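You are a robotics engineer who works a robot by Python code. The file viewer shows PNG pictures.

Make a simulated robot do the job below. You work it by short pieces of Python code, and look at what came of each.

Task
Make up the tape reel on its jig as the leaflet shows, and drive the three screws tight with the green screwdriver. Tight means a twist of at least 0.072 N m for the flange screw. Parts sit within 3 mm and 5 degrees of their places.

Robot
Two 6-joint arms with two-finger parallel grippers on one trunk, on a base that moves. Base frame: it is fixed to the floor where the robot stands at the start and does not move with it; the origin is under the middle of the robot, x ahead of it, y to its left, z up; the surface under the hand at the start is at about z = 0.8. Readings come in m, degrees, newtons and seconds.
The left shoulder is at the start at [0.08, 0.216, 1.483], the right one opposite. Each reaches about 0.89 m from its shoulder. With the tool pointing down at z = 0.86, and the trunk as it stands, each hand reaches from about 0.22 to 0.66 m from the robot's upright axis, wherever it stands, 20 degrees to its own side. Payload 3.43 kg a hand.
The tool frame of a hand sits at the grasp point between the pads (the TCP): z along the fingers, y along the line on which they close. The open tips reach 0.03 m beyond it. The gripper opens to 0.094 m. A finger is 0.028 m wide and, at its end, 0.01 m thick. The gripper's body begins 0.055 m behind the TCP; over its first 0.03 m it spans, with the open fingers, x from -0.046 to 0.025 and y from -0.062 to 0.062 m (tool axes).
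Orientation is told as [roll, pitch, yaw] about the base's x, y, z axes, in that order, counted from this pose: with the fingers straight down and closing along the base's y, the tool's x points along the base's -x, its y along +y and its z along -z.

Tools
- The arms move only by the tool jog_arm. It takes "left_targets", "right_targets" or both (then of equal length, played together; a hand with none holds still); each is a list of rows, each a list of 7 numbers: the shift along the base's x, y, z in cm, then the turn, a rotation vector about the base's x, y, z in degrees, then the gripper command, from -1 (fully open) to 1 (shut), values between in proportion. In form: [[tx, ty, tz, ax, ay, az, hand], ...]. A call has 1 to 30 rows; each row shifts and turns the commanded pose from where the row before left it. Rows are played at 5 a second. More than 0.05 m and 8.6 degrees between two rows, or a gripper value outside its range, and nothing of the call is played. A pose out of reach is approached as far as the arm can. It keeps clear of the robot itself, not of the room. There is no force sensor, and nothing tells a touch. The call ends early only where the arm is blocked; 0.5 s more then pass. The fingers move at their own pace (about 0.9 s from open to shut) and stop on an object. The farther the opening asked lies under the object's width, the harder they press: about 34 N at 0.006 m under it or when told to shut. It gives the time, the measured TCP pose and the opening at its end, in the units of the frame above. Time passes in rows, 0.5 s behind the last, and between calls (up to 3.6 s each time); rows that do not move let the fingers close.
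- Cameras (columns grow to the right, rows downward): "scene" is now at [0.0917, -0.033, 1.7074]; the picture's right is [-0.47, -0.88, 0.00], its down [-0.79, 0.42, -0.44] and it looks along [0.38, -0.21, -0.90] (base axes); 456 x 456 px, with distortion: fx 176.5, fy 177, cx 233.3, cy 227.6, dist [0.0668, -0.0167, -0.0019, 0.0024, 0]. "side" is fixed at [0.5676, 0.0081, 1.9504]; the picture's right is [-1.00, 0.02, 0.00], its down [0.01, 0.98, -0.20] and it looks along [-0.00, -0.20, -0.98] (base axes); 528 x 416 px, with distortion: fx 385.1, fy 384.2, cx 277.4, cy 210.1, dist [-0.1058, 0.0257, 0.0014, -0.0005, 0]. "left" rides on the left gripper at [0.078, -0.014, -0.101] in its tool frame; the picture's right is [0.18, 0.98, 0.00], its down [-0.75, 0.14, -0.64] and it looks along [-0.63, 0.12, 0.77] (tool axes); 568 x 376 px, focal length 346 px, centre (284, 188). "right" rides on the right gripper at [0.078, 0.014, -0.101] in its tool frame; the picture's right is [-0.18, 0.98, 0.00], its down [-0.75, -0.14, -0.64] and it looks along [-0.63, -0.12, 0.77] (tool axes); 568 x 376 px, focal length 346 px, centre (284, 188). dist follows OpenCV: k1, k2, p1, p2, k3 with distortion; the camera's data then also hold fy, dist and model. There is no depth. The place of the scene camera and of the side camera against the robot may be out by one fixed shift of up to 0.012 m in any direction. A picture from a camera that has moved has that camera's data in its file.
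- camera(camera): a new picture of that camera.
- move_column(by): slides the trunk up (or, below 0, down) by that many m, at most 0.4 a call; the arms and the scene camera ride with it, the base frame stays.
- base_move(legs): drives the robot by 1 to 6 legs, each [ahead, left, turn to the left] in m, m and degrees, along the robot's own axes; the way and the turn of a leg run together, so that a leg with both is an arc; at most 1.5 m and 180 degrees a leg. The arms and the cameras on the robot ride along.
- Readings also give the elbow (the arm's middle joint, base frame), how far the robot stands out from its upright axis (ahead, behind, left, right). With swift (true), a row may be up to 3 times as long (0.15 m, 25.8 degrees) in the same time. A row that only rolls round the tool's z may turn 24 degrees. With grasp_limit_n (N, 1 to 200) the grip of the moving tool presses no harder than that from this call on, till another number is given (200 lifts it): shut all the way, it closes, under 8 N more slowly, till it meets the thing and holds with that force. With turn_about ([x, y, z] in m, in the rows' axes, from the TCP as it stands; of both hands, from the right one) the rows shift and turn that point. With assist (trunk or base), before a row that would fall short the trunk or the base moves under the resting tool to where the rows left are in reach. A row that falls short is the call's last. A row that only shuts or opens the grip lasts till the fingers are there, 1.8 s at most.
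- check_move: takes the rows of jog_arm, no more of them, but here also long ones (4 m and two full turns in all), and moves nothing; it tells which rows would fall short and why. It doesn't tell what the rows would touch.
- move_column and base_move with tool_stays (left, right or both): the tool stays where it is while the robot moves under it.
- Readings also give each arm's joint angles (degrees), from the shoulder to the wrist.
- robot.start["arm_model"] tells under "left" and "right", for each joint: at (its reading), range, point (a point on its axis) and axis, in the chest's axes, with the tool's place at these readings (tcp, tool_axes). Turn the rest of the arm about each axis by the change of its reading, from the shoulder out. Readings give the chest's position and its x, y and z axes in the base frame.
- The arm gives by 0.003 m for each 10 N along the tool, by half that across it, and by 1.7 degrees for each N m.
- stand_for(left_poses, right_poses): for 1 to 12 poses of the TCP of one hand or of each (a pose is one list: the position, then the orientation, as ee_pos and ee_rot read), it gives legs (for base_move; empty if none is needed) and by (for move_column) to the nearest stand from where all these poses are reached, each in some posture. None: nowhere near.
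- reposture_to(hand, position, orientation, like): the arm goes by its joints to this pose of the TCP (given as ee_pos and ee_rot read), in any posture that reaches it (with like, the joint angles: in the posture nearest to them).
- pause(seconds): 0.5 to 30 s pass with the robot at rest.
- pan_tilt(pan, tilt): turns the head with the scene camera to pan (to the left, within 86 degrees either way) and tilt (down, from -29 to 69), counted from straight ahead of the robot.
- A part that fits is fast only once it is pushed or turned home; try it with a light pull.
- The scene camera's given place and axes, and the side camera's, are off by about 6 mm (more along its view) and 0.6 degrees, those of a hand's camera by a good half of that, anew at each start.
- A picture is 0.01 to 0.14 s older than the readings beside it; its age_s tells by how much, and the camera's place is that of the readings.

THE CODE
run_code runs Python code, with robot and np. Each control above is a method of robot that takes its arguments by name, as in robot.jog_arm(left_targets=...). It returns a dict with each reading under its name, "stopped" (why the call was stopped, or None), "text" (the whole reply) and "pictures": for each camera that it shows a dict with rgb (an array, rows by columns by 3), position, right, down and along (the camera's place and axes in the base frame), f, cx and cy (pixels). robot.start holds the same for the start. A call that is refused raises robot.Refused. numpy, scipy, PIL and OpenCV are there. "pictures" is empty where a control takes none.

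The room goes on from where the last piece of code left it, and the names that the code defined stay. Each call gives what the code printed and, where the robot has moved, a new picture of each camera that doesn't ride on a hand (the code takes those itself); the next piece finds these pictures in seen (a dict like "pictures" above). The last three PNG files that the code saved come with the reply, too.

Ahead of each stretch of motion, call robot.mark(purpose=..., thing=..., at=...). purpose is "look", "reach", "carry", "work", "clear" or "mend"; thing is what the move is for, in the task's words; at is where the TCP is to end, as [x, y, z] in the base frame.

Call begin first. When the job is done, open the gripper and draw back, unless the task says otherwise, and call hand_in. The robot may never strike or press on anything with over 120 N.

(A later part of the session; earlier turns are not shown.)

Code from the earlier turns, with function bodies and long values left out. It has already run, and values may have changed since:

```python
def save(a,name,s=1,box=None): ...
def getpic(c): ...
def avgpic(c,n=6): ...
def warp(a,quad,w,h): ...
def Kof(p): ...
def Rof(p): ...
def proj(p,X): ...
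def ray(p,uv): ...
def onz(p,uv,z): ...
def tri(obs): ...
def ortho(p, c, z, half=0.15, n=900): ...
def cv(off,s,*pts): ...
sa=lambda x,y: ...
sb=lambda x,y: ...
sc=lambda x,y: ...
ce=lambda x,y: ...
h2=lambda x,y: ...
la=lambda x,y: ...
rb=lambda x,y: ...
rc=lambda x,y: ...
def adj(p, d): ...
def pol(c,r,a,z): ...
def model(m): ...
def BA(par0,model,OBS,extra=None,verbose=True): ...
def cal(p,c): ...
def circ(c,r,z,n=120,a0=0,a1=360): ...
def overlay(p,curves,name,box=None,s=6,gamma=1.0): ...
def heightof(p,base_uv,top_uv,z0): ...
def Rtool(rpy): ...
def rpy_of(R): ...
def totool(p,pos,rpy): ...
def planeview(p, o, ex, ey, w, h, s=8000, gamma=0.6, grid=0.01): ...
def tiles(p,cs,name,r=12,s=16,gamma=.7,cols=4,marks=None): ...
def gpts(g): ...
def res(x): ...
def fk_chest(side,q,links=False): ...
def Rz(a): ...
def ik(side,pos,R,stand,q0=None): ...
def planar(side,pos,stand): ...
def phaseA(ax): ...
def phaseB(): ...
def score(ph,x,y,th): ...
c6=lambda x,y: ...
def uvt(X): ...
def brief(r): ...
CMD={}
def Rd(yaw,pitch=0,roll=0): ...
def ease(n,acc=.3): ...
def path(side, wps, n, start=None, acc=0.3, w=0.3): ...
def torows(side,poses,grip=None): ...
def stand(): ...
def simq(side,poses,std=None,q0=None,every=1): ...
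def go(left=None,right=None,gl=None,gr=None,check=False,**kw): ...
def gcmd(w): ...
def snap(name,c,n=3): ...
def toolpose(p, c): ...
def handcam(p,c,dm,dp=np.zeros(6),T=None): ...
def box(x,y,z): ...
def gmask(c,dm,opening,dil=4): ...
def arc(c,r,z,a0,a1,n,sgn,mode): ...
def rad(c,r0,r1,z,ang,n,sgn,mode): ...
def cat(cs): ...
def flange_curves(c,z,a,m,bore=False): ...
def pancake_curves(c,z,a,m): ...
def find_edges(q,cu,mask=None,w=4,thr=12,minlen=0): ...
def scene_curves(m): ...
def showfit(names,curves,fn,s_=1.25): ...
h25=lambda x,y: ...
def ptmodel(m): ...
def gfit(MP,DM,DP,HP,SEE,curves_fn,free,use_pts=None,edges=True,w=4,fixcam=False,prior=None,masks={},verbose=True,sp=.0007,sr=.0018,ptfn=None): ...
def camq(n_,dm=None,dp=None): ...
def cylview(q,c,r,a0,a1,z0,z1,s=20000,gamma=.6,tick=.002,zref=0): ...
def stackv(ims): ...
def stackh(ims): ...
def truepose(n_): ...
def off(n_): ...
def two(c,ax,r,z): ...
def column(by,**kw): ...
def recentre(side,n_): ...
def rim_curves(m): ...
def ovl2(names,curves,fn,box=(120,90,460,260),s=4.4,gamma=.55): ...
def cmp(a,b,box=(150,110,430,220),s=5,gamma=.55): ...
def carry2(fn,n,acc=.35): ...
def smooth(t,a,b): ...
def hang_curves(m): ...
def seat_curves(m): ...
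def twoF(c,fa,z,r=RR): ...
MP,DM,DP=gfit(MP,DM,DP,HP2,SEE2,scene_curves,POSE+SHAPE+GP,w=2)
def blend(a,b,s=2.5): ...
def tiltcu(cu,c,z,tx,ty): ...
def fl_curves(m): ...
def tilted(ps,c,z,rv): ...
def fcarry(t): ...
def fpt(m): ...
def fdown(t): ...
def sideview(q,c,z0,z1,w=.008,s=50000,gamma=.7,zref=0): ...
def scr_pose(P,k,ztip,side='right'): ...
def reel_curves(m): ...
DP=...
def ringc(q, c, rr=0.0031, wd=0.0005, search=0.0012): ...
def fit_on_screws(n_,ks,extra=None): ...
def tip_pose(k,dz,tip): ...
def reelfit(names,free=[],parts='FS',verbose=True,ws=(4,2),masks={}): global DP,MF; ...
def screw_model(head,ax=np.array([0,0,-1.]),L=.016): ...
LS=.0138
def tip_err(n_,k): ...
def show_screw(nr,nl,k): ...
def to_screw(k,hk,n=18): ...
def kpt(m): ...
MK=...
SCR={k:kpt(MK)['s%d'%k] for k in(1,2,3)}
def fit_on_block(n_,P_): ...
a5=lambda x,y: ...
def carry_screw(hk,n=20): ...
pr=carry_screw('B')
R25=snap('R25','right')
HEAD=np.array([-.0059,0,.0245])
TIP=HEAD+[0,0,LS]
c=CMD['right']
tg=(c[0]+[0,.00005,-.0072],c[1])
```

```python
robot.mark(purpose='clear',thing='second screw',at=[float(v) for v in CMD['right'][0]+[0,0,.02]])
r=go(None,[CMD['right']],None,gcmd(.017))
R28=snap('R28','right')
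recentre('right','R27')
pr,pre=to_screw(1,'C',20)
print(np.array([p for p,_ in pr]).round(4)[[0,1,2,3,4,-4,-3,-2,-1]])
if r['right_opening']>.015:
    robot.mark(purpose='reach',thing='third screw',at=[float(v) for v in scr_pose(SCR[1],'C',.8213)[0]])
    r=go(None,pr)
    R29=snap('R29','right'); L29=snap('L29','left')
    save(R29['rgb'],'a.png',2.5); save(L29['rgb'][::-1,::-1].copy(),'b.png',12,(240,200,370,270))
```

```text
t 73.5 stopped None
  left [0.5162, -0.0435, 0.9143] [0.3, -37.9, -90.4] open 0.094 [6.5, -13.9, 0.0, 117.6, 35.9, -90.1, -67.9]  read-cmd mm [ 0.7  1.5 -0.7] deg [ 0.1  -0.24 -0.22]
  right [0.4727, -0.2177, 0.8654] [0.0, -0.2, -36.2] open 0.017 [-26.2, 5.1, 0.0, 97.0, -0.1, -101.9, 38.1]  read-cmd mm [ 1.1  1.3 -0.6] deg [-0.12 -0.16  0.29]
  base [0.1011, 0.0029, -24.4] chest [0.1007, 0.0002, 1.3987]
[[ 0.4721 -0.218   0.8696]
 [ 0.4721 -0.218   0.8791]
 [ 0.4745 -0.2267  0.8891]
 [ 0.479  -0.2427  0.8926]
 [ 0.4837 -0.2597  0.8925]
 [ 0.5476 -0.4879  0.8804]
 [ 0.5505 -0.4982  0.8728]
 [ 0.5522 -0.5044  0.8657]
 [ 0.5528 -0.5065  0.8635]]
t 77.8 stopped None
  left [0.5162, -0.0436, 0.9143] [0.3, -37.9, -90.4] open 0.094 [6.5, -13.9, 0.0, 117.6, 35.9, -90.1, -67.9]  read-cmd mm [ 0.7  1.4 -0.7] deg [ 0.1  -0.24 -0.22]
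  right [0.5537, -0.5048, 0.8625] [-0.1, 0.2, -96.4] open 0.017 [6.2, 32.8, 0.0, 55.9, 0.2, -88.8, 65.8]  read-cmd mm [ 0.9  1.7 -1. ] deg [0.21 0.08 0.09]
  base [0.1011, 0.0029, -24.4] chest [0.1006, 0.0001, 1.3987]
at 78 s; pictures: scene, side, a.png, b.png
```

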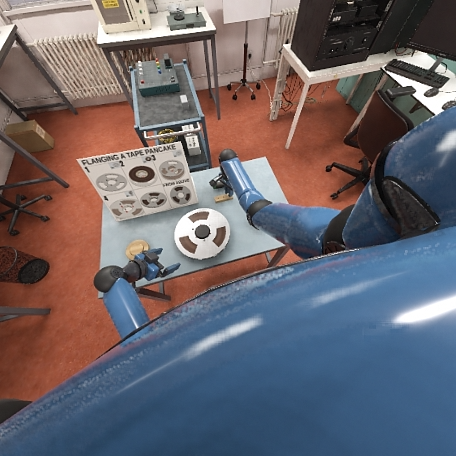

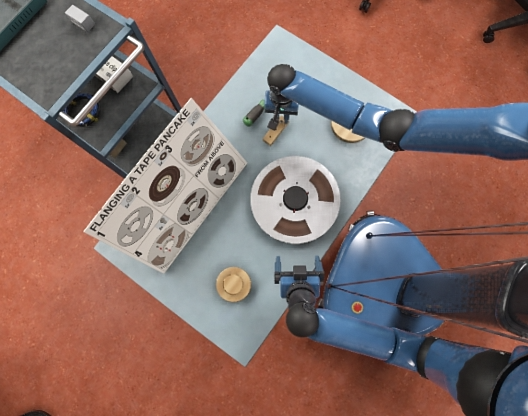

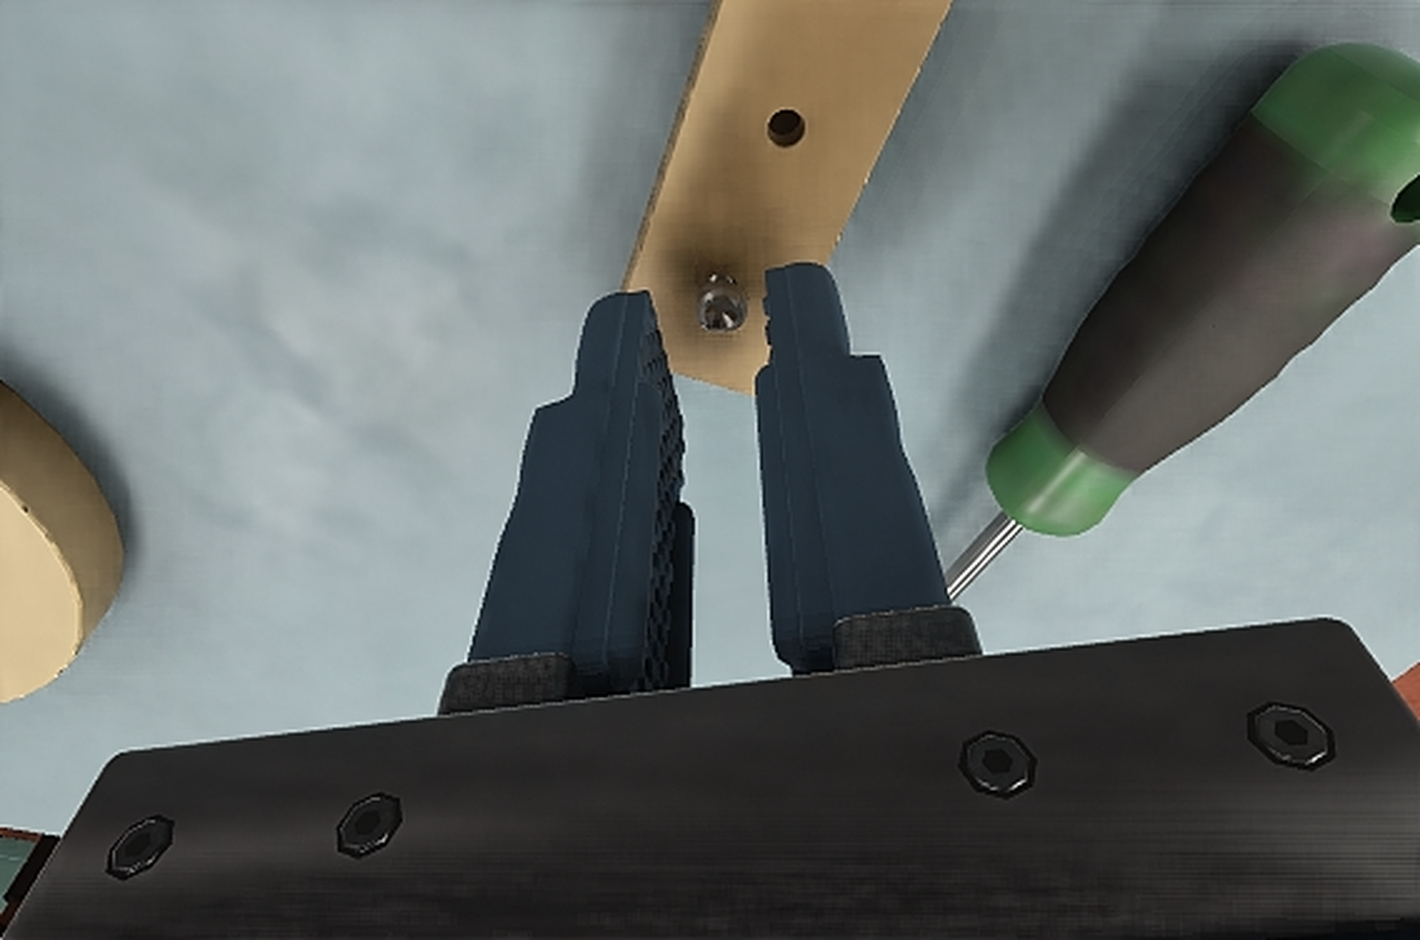

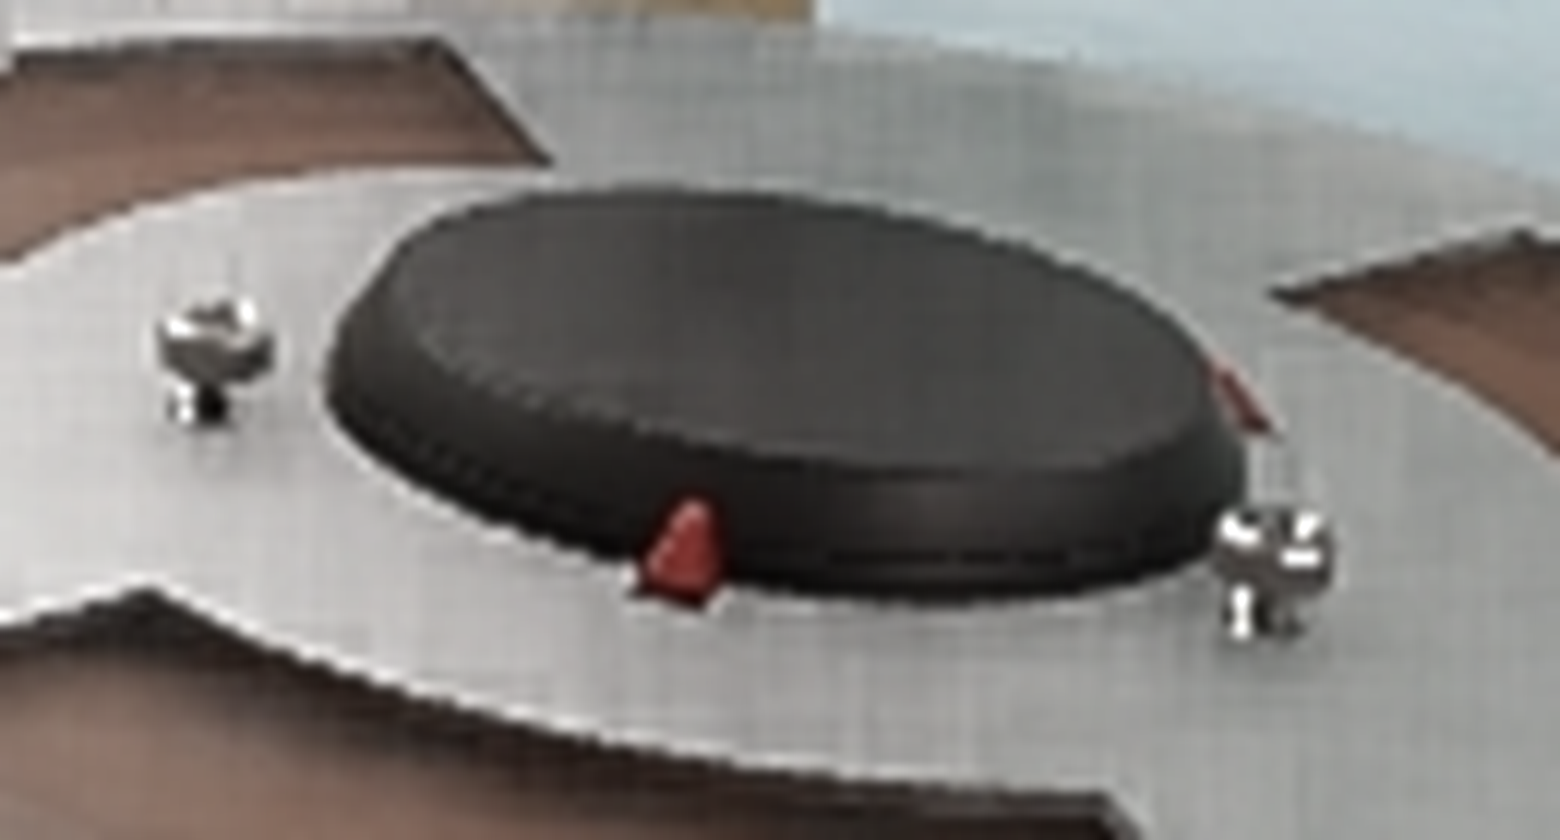

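```python
def seg(a,b,n,nrm_,mode):
    t=np.linspace(0,1,n)[:,None]; d=(b-a)/np.linalg.norm(b-a); return a+t*(b-a),np.tile(d,(n,1)),np.tile(nrm_,(n,1)),np.full(n,mode)
def block_curves(m):
    o=kpt(m); c=o['h2']; cs=[]
    for a,b in(('c1','c2'),('c2','c3'),('c3','c4'),('c4','c1')):
        nn=(o[a]+o[b])/2-c; cs.append(seg(o[a],o[b],40,nn/np.linalg.norm(nn),1))
    return {'B':cat(cs),'2':arc(o['h2'],.003,o['h2'][2],0,360,20,-1,1),'3':arc(o['h3'],.003,o['h3'][2],0,360,20,-1,1)}
def fit_block_edges(n_,P_):
    global DP
    pp={k:{n_:v} for k,v in P_.items()}
    _,_,DP=gfit(MK,DM,DP,[n_],{},None,[],use_pts=pp,ptfn=kpt,edges=False,fixcam=True,sr=.001,verbose=False)
    _,_,DP=gfit(MK,DM,DP,[n_],{n_:'B2'},block_curves,[],use_pts=pp,ptfn=kpt,fixcam=True,sr=.001,w=2); print('true-cmd',*off(n_))
fit_block_edges('R29',dict(h2=h25(786,128),s1=h25(722,315)))
t,R=truepose('R29'); print('screw in tool',R.T@(SCR[1]-t))
recentre('right','R29')
tg=scr_pose(SCR[1],'C',.8215); c=CMD['right']; tg=(tg[0]+.2*(c[0]-tg[0])*[1,1,0],tg[1]); print((tg[0]-c[0])*1000)
assert np.linalg.norm((tg[0]-c[0])[:2])<.003
pr=path('right',[tg],4)+[tg]*2
r=go(None,pr,None,[gcmd(.017)]*5+[1.],grasp_limit_n=6)
R30=snap('R30','right')
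save(R30['rgb'],'a.png',6,(200,0,420,190))
```

```text
R29B:52/0.22  R292:12/0.33  

R29 [-1.58 -0.16  0.67] [-0.02  0.02  0.01]
true-cmd [-0.7447  0.7786 -0.6961] [0.2498 0.0879 0.1335]
screw in tool [0.0042 0.0009 0.0358]
[  0.5958  -0.6229 -11.3039]
t 80.9 stopped None
  left [0.5161, -0.0435, 0.9143] [0.3, -37.9, -90.4] open 0.094 [6.5, -13.9, 0.0, 117.6, 35.9, -90.1, -67.9]  read-cmd mm [ 0.6  1.5 -0.7] deg [ 0.1  -0.24 -0.22]
  right [0.552, -0.5064, 0.8515] [-0.1, 0.2, -96.4] open 0.0086 [6.3, 33.3, 0.0, 53.1, 0.1, -86.5, 65.7]  read-cmd mm [-0.7 -0.   0. ] deg [0.21 0.08 0.09]
  base [0.1011, 0.0029, -24.4] chest [0.1005, 0.0002, 1.3987]
at 81 s; pictures: scene, side, a.png
```

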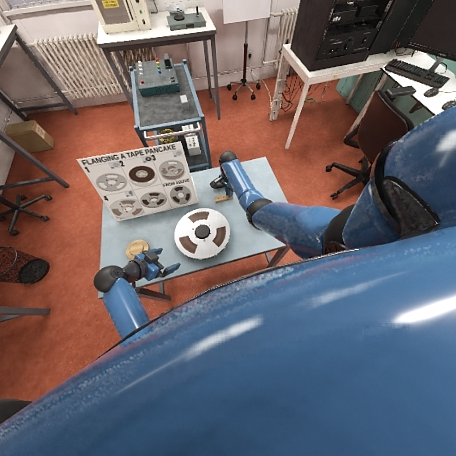

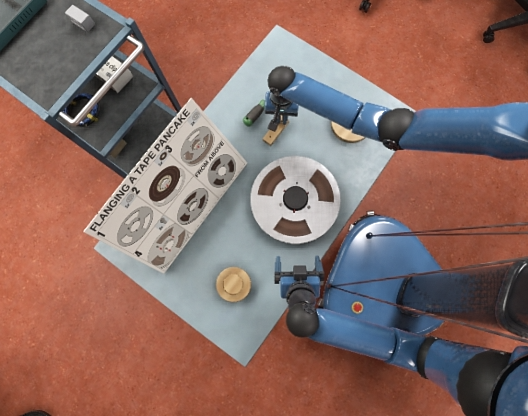

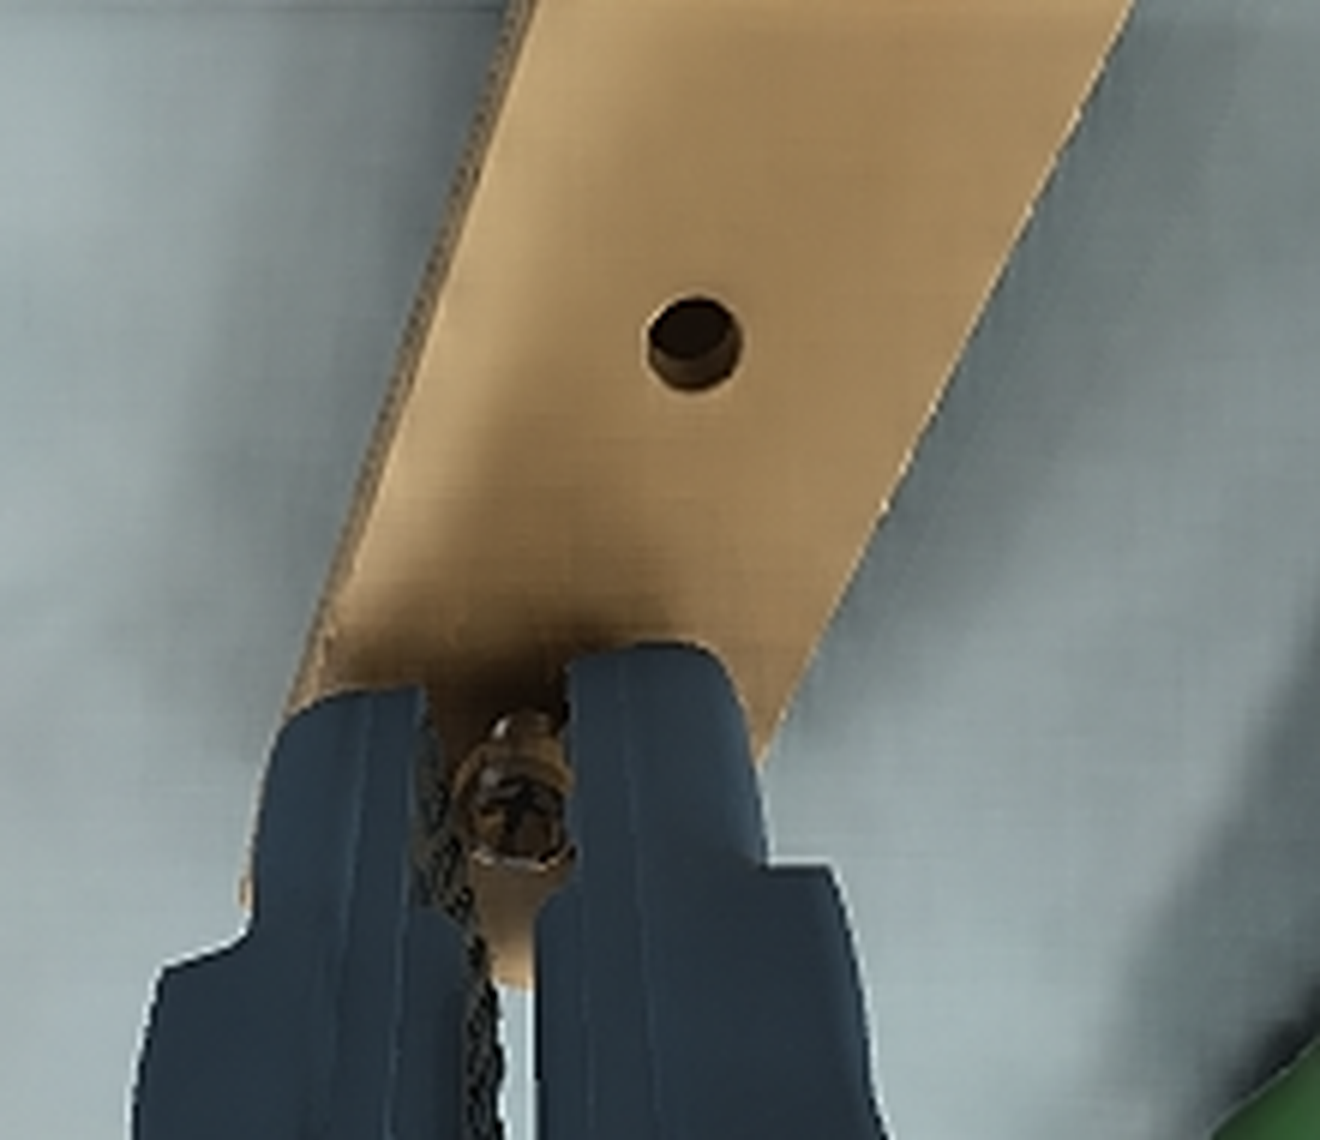

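```python
fit_block_edges('R30',dict(h2=np.array([200+695/6,344/6])))
t,R=truepose('R30'); hd=onz(camq('R30'),np.array([200+520/6,815/6]),SCR[1][2])[0]; HEAD=R.T@(hd-t); print(HEAD,R.T@(SCR[1]-t)); HEAD[1]=0; TIP=HEAD+[0,0,LS]
recentre('right','R30')
pr=carry_screw('C',18); pr=[(p-np.array([0,.0012,0])*smooth(i,5,15),R) for i,(p,R) in enumerate(pr)]
robot.mark(purpose='carry',thing='third screw',at=[float(v) for v in tip_pose('C',-.0055,TIP)[0]])
r=go(None,pr)
R31=snap('R31','right'); L31=snap('L31','left')
reelfit(['R31','L31'],parts='F',ws=(5,3,2)); e=tip_err('R31','C'); show_screw('R31','L31','C'); save(R31['rgb'],'b.png',2.5)
```

```text
R30B:36/0.19  R302:12/0.25  

R30 [-0.33 -0.04  0.8 ] [-0.02  0.01  0.02]
true-cmd [-0.7022 -0.4495  0.7186] [0.1372 0.1012 0.0836]
[0.0058 0.0003 0.0252] [0.0053 0.0009 0.0252]
t 84.8 stopped None
  left [0.5161, -0.0435, 0.9144] [0.3, -37.9, -90.4] open 0.094 [6.5, -13.9, 0.0, 117.6, 35.9, -90.1, -67.9]  read-cmd mm [ 0.6  1.5 -0.6] deg [ 0.1  -0.24 -0.22]
  right [0.5106, -0.3028, 0.8775] [-0.1, 0.2, -96.4] open 0.0086 [-14.5, 12.5, 0.0, 89.9, 0.2, -102.5, 86.5]  read-cmd mm [ 1.3  1.4 -1.9] deg [0.21 0.08 0.09]
  base [0.1011, 0.0029, -24.4] chest [0.1005, 0.0003, 1.3987]
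R31F:76/0.16  L31F:110/0.16  

R31 [-0.88 -0.93  0.92] [-0.09 -0.01  0.03]
L31 [-0.12 -0.36  0.39] [ 0.03  0.04 -0.  ]
tip-hole mm [ 0.47 -0.91  6.61]
at 85 s; pictures: scene, side, a.png, b.png
```

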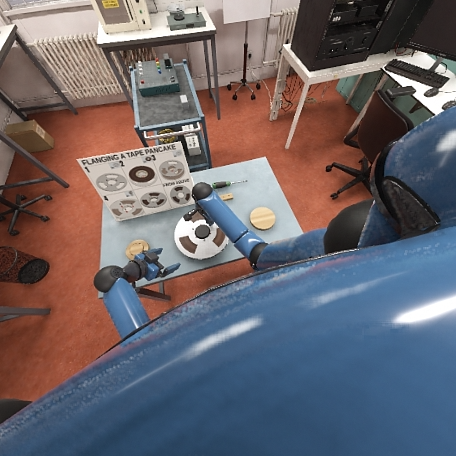

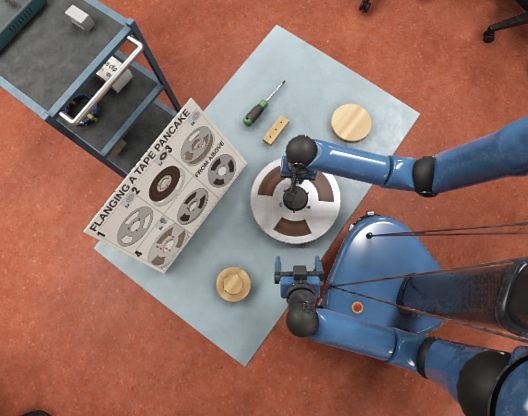

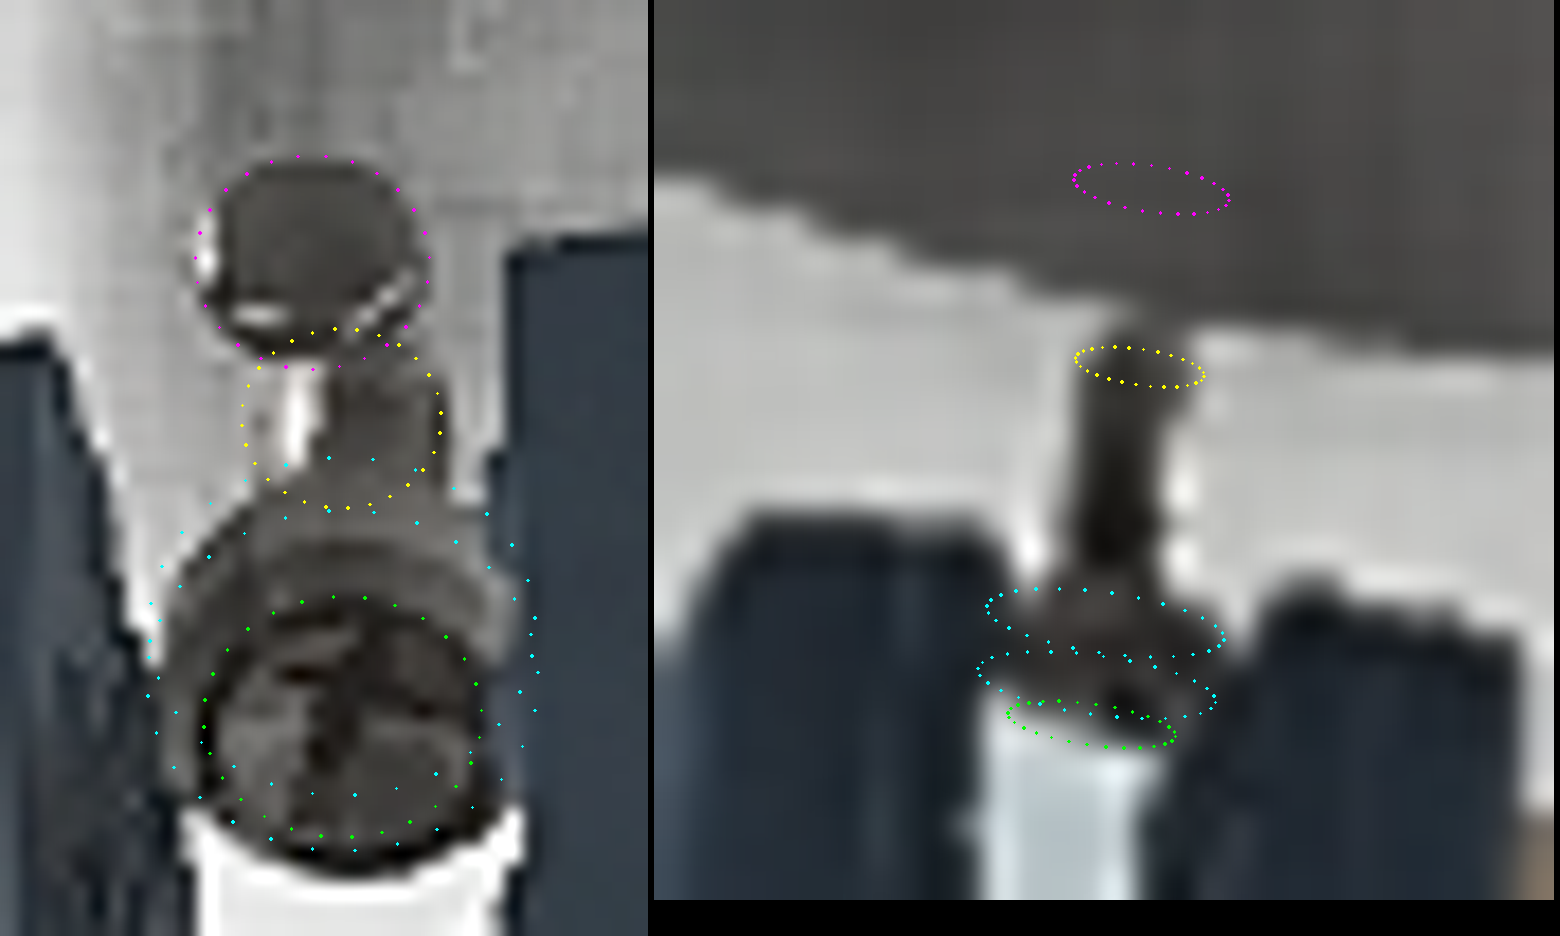

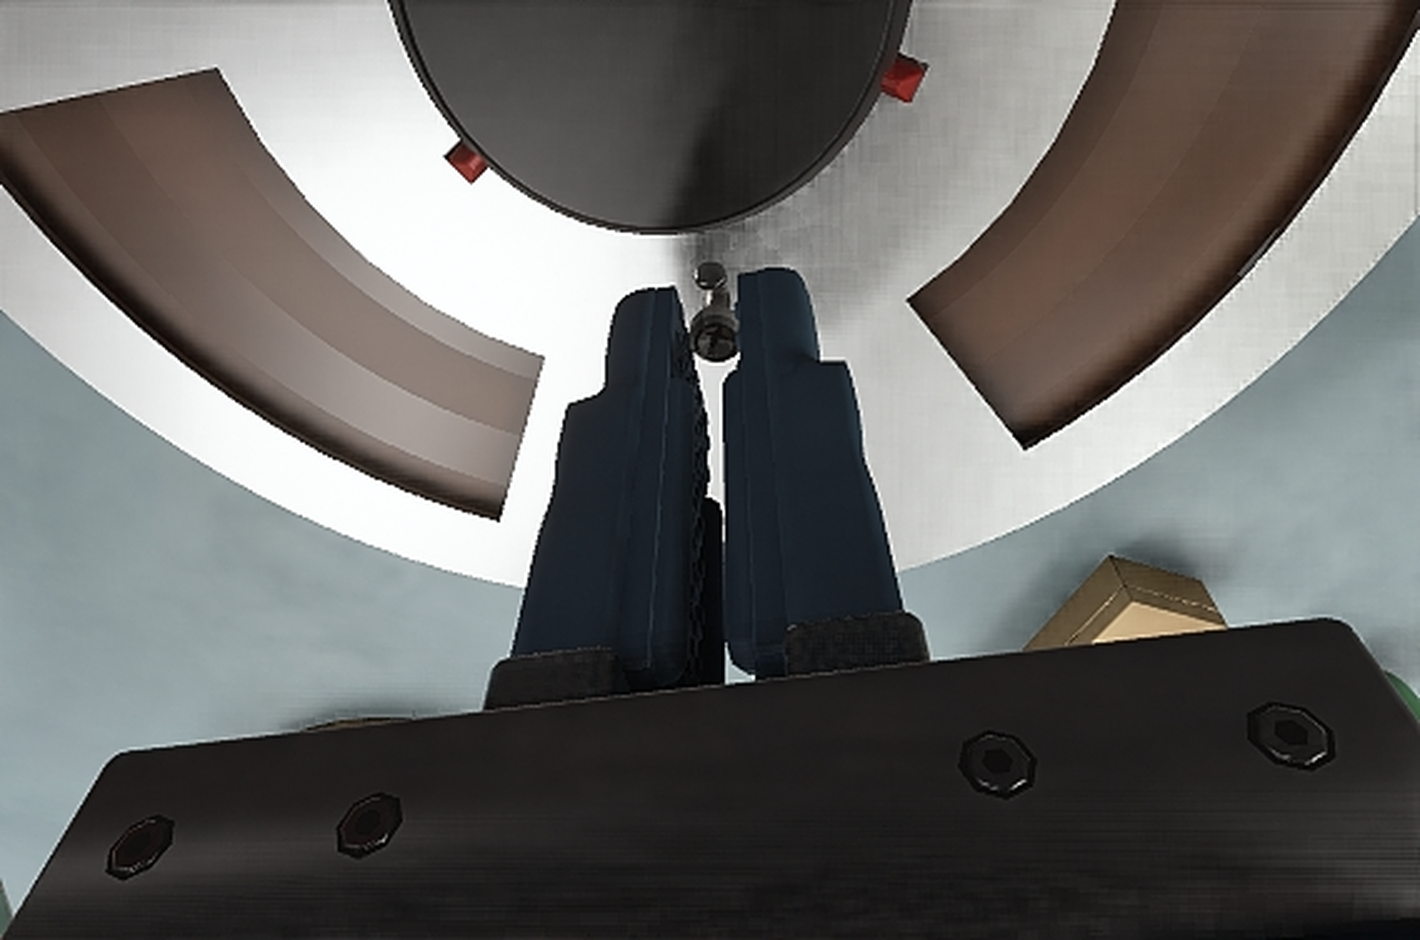

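```python
HEAD[0]-=.0002; TIP=HEAD+[0,0,LS]
c=CMD['right']; tg=(c[0]+[-.0004,.00065,-.0052],c[1])
r=go(None,path('right',[tg],3))
R32=snap('R32','right'); L32=snap('L32','left')
reelfit(['R32','L32'],parts='F',ws=(5,3,2)); e=tip_err('R32','C'); show_screw('R32','L32','C')
```

```text
t 85.6 stopped None
  left [0.5161, -0.0435, 0.9144] [0.3, -37.9, -90.4] open 0.094 [6.5, -13.9, 0.0, 117.6, 35.9, -90.1, -67.9]  read-cmd mm [ 0.6  1.5 -0.6] deg [ 0.1  -0.24 -0.22]
  right [0.5097, -0.3021, 0.8726] [-0.1, 0.2, -96.4] open 0.0086 [-14.4, 12.2, 0.0, 89.4, 0.2, -101.7, 86.5]  read-cmd mm [ 0.8  1.5 -1.6] deg [0.21 0.08 0.09]
  base [0.1011, 0.0029, -24.4] chest [0.1005, 0.0002, 1.3987]
R32F:66/0.14  L32F:100/0.18  

R32 [-1.09 -0.72  1.13] [-0.09 -0.03  0.02]
L32 [-0.19 -0.35  0.35] [ 0.02  0.06 -0.  ]
tip-hole mm [-0.54 -0.87  2.15]
at 86 s; pictures: scene, side, a.png
```

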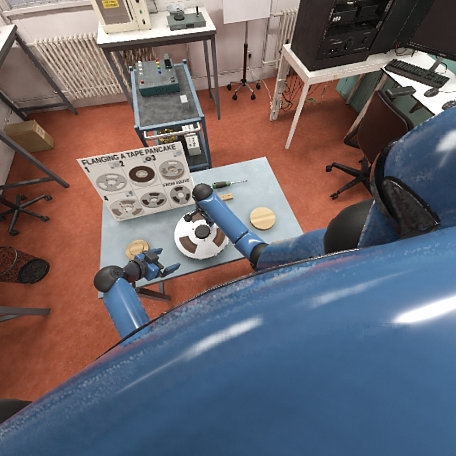

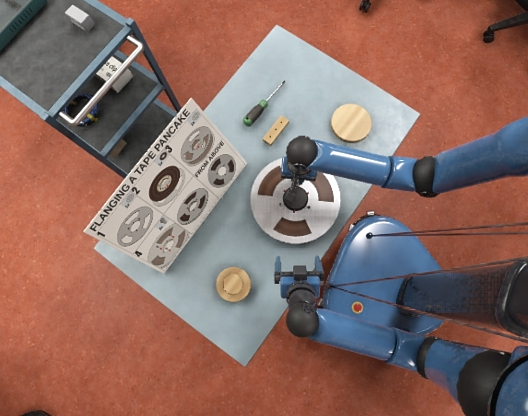

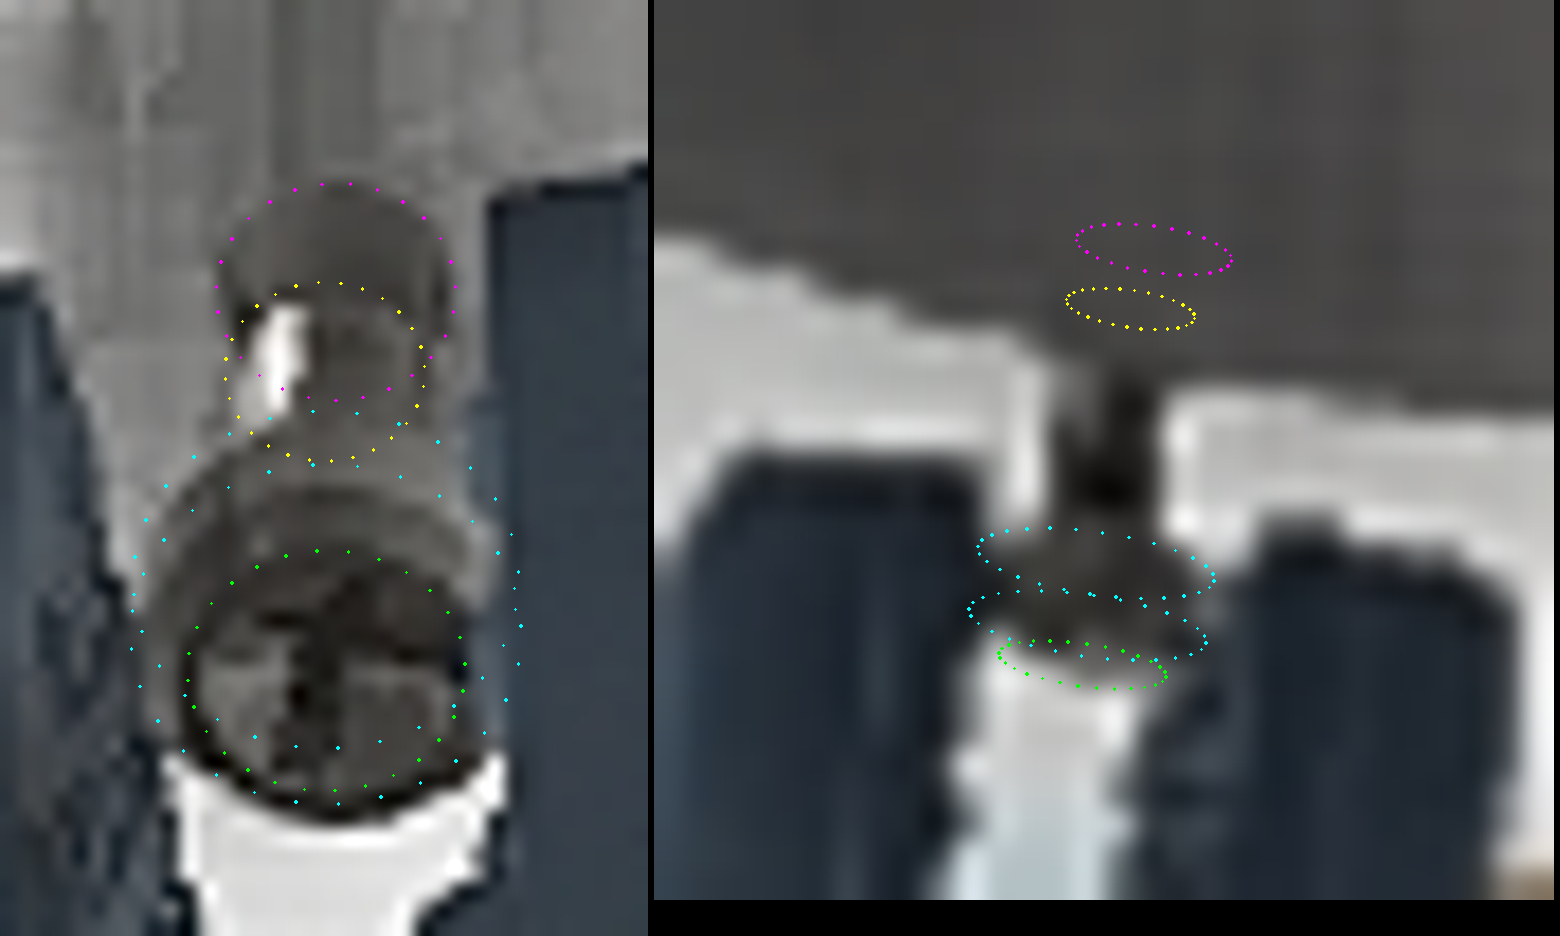

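```python
c=CMD['right']; tg=(c[0]+[.00035,.0007,-.0012],c[1])
r=go(None,path('right',[tg],2))
R33=snap('R33','right'); L33=snap('L33','left')
reelfit(['R33','L33'],parts='F',ws=(5,3,2)); e=tip_err('R33','C'); show_screw('R33','L33','C')
```

```text
t 86.2 stopped None
  left [0.5157, -0.0434, 0.9145] [0.3, -37.9, -90.4] open 0.094 [6.5, -13.9, 0.0, 117.6, 35.9, -90.1, -67.9]  read-cmd mm [ 0.2  1.6 -0.5] deg [ 0.1  -0.24 -0.22]
  right [0.5107, -0.3023, 0.8732] [-0.1, 0.2, -96.4] open 0.0086 [-14.5, 12.4, 0.0, 89.0, 0.2, -101.5, 86.6]  read-cmd mm [1.4 0.6 0.2] deg [0.21 0.08 0.09]
  base [0.101, 0.0029, -24.4] chest [0.1, 0.0002, 1.3974]
R33F:65/0.13  L33F:104/0.16  

R33 [-1.56 -0.65  0.56] [-0.06  0.02  0.05]
L33 [-0.09 -0.25  0.58] [0.03 0.05 0.  ]
tip-hole mm [ 0.06 -0.54  1.44]
at 86 s; pictures: scene, side, a.png
```

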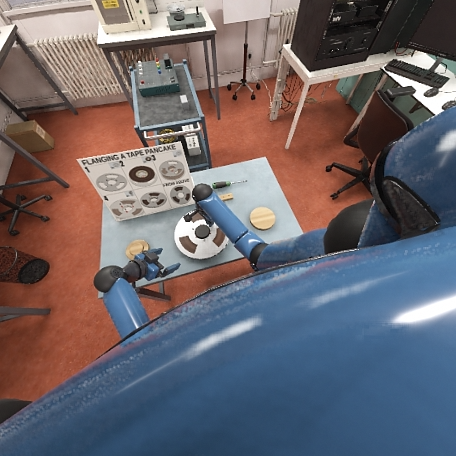

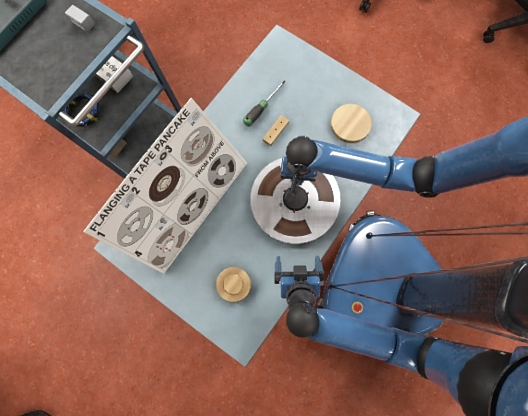

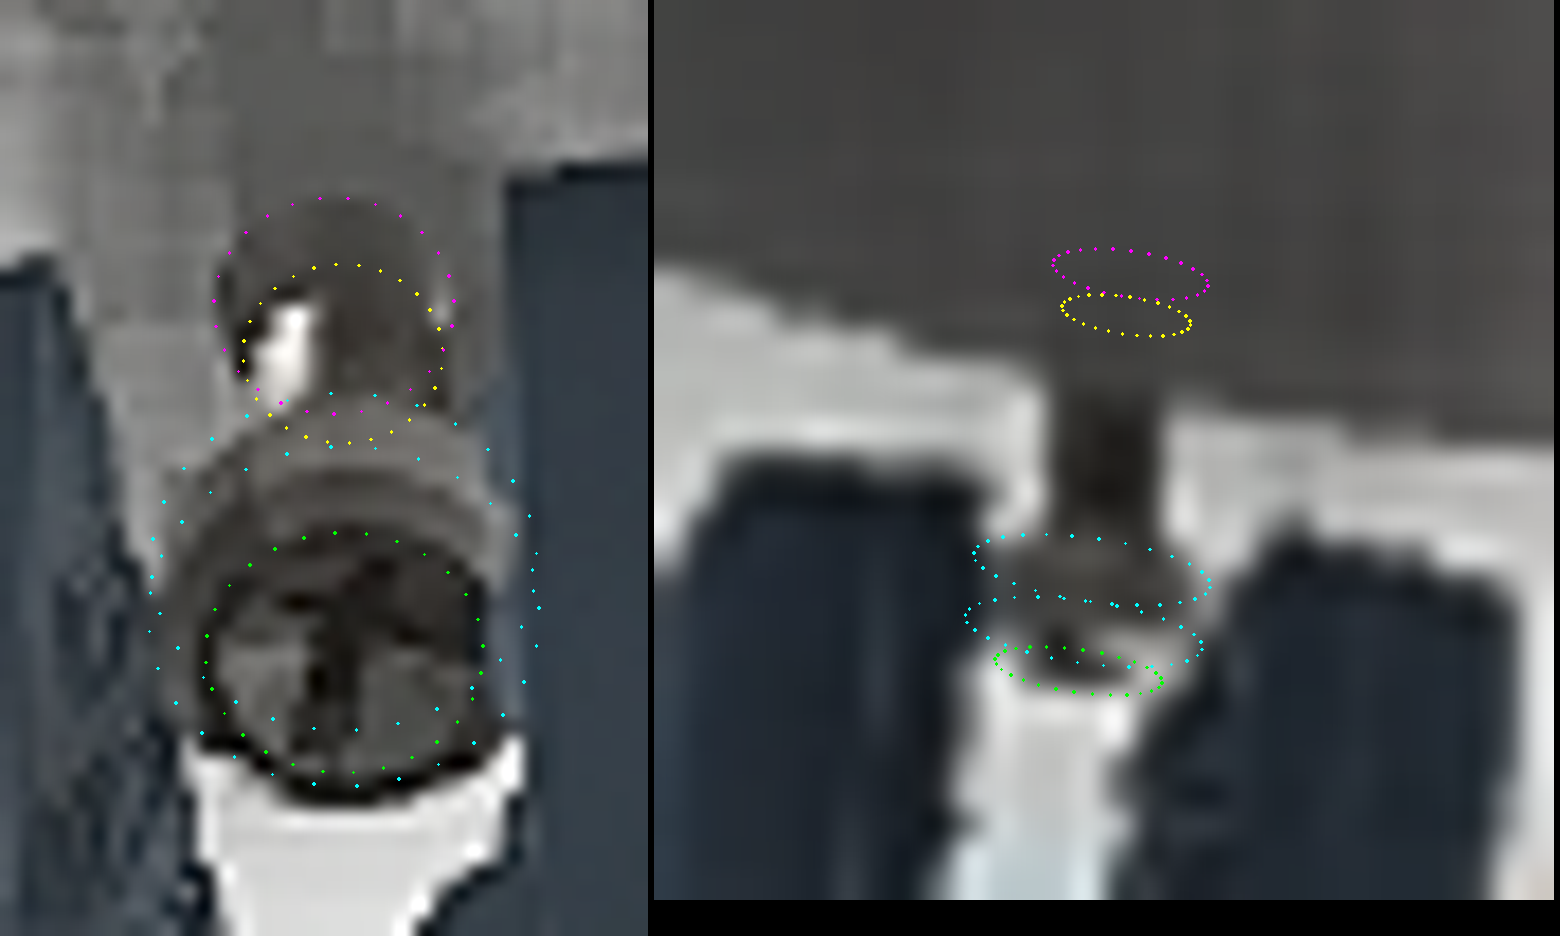

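```python
c=CMD['right']; m1=(c[0]+[0,.0005,-.0006],c[1]); tg=(c[0]+[0,.0004,-.007],c[1])
r=go(None,[m1]+path('right',[tg],5,start=m1))
R34=snap('R34','right'); L34=snap('L34','left')
reelfit(['R34','L34'],parts='F',ws=(5,3,2)); e=tip_err('R34','C'); show_screw('R34','L34','C')
```

```text
t 87.6 stopped None
  left [0.5162, -0.0433, 0.9144] [0.3, -37.9, -90.4] open 0.094 [6.5, -13.9, 0.0, 117.6, 35.9, -90.1, -67.9]  read-cmd mm [ 0.7  1.7 -0.6] deg [ 0.1  -0.24 -0.22]
  right [0.5103, -0.3011, 0.8669] [-0.1, 0.2, -96.4] open 0.0086 [-14.6, 12.2, 0.0, 88.1, 0.2, -100.4, 86.6]  read-cmd mm [1.  1.4 0.9] deg [0.21 0.08 0.09]
  base [0.1011, 0.0029, -24.4] chest [0.1013, -0.0003, 1.3979]
R34F:59/0.14  L34F:104/0.15  

R34 [-0.5  -0.75  0.5 ] [-0.08 -0.02  0.11]
L34 [-0.06 -0.23  0.41] [0.04 0.05 0.02]
tip-hole mm [ 0.32  0.35 -5.44]
at 88 s; pictures: scene, side, a.png
```

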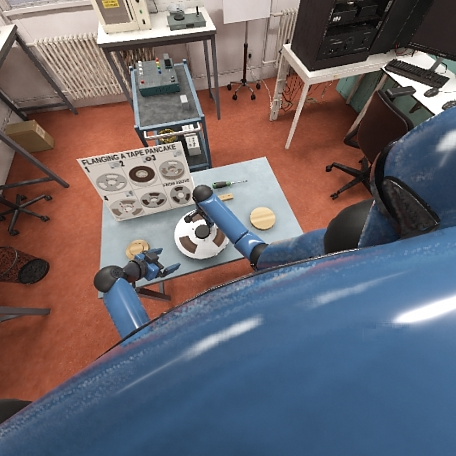

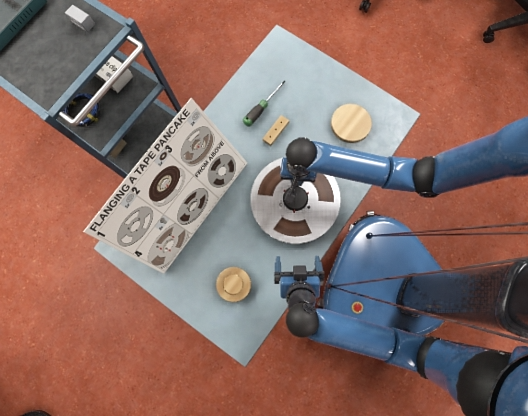

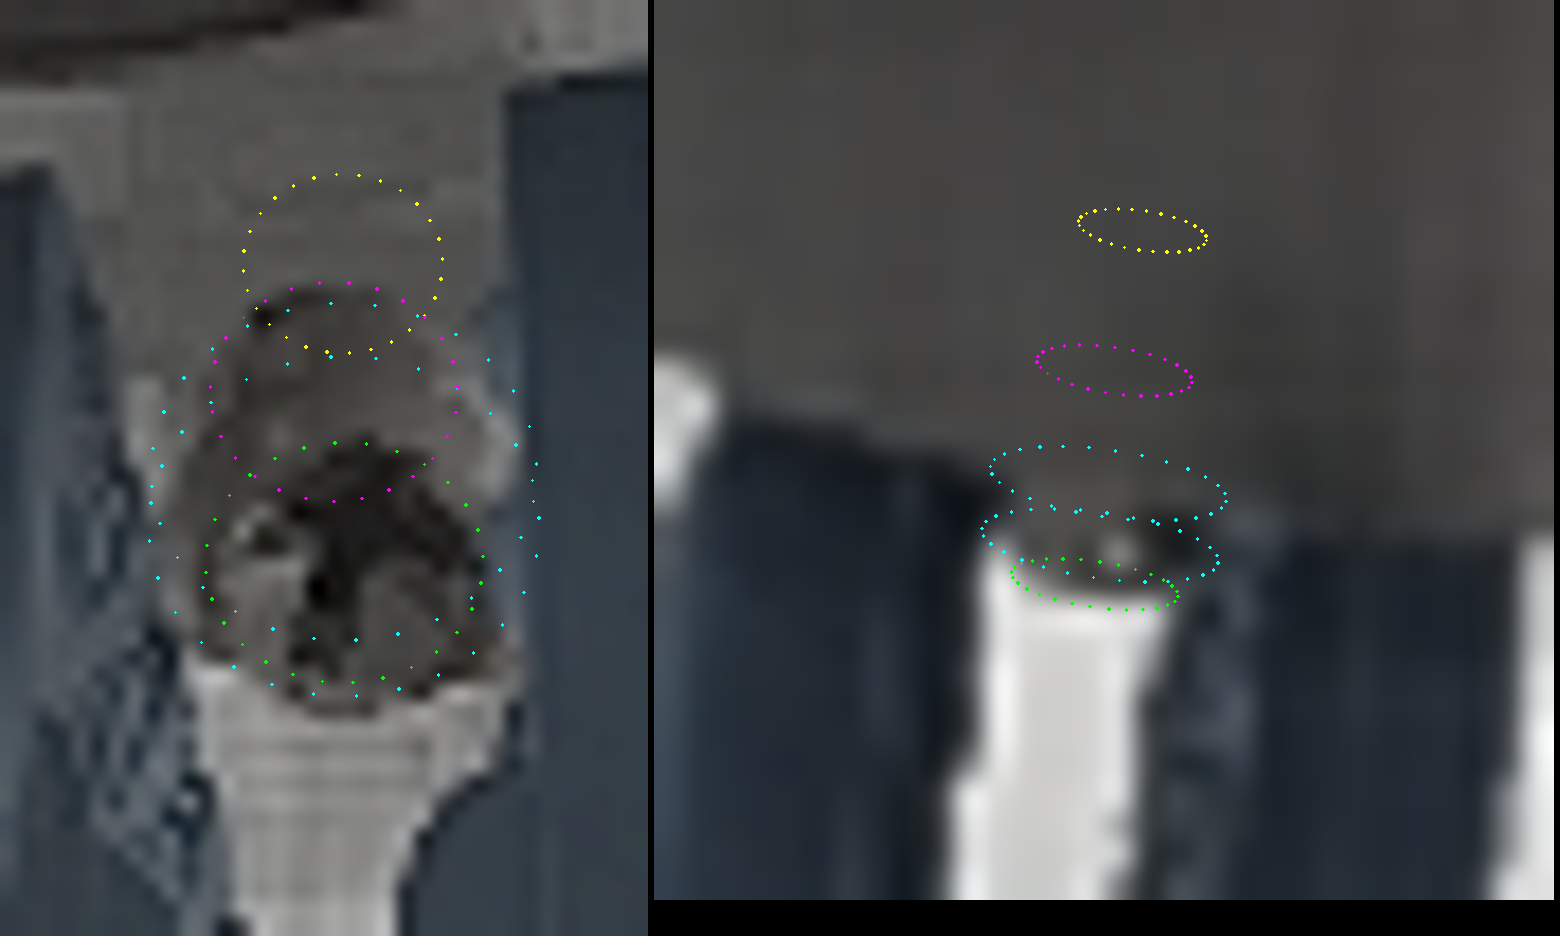

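```python
robot.mark(purpose='clear',thing='third screw',at=[float(v) for v in CMD['right'][0]+[0,0,.02]])
r=go(None,[CMD['right']],None,gcmd(.017))
R35=snap('R35','right'); reelfit(['R35'],parts='F',ws=(5,3,2)); show_screw('R35',None,'C')
tip,e=tri([(camq('R23'),h25(197,645)),(camq('R1'),np.array([370+110/16,220+213/16])),(camq('L17') if 'L17' in DP else camq('L16'),np.array([250+138/14,165+388/14])),(camq('S0'),sc(450,97))]); print('tip',tip,e)
jn,e=tri([(camq('R29'),h25(1022,516)),(camq('R0'),rb(640,622)),(camq('S0'),sc(283,277))]); print('junction',jn,e)
hl,e=tri([(camq('R16'),h25(374,571)),(camq('R2'),h25(66,434)),(camq('R0'),rb(1102,897))]); print('hole',hl,e)
ax=(tip-jn)/np.linalg.norm(tip-jn); print(ax,np.degrees(np.arctan2(ax[1],ax[0])),np.linalg.norm(tip-jn))
def axisview(q,tip,ax,s0,s1,w=.024,s=7000,gamma=.7,grid=.01):
    c=tip-ax*(s0+s1)/2; v=q['position']-c; e=np.cross(ax,v); e/=np.linalg.norm(e)
    return planeview(q,c,-ax,e,(s1-s0)/2,w,s,gamma,grid)
save(stackv([axisview(camq(n_),tip,ax,-.01,.21) for n_ in('R29','R16','R0','R23')]),'b.png')
```

```text
t 88.6 stopped None
  left [0.5162, -0.0436, 0.9143] [0.3, -37.9, -90.4] open 0.094 [6.5, -13.9, 0.0, 117.6, 35.9, -90.1, -67.9]  read-cmd mm [ 0.7  1.4 -0.7] deg [ 0.1  -0.24 -0.22]
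  right [0.5099, -0.3023, 0.8653] [-0.1, 0.2, -96.4] open 0.0172 [-14.5, 12.1, 0.0, 88.1, 0.2, -100.3, 86.5]  read-cmd mm [ 0.6  0.2 -0.7] deg [0.21 0.08 0.09]
  base [0.101, 0.0029, -24.4] chest [0.1014, -0.0006, 1.3979]
R35F:59/0.14  

R35 [-1.18 -1.51  0.8 ] [-0.06  0.01  0.15]
tip [ 0.5391 -0.656   0.8048] [array([ 1.6, -1. ]), array([-0.2, -0. ]), array([-0. ,  0.4]), array([ 0.1, -0.1])]
junction [ 0.6008 -0.575   0.8167] [array([-0.7,  1.3]), array([-1.3,  0.7]), array([-0.1,  0.8])]
hole [ 0.6591 -0.5101  0.8323] [array([-0.1,  0.1]), array([ 0.1, -0.1]), array([0. , 0.1])]
[-0.6018 -0.7901 -0.1162] -127.29481626131219 0.10252700565533623
at 89 s; pictures: scene, side, a.png, b.png
```

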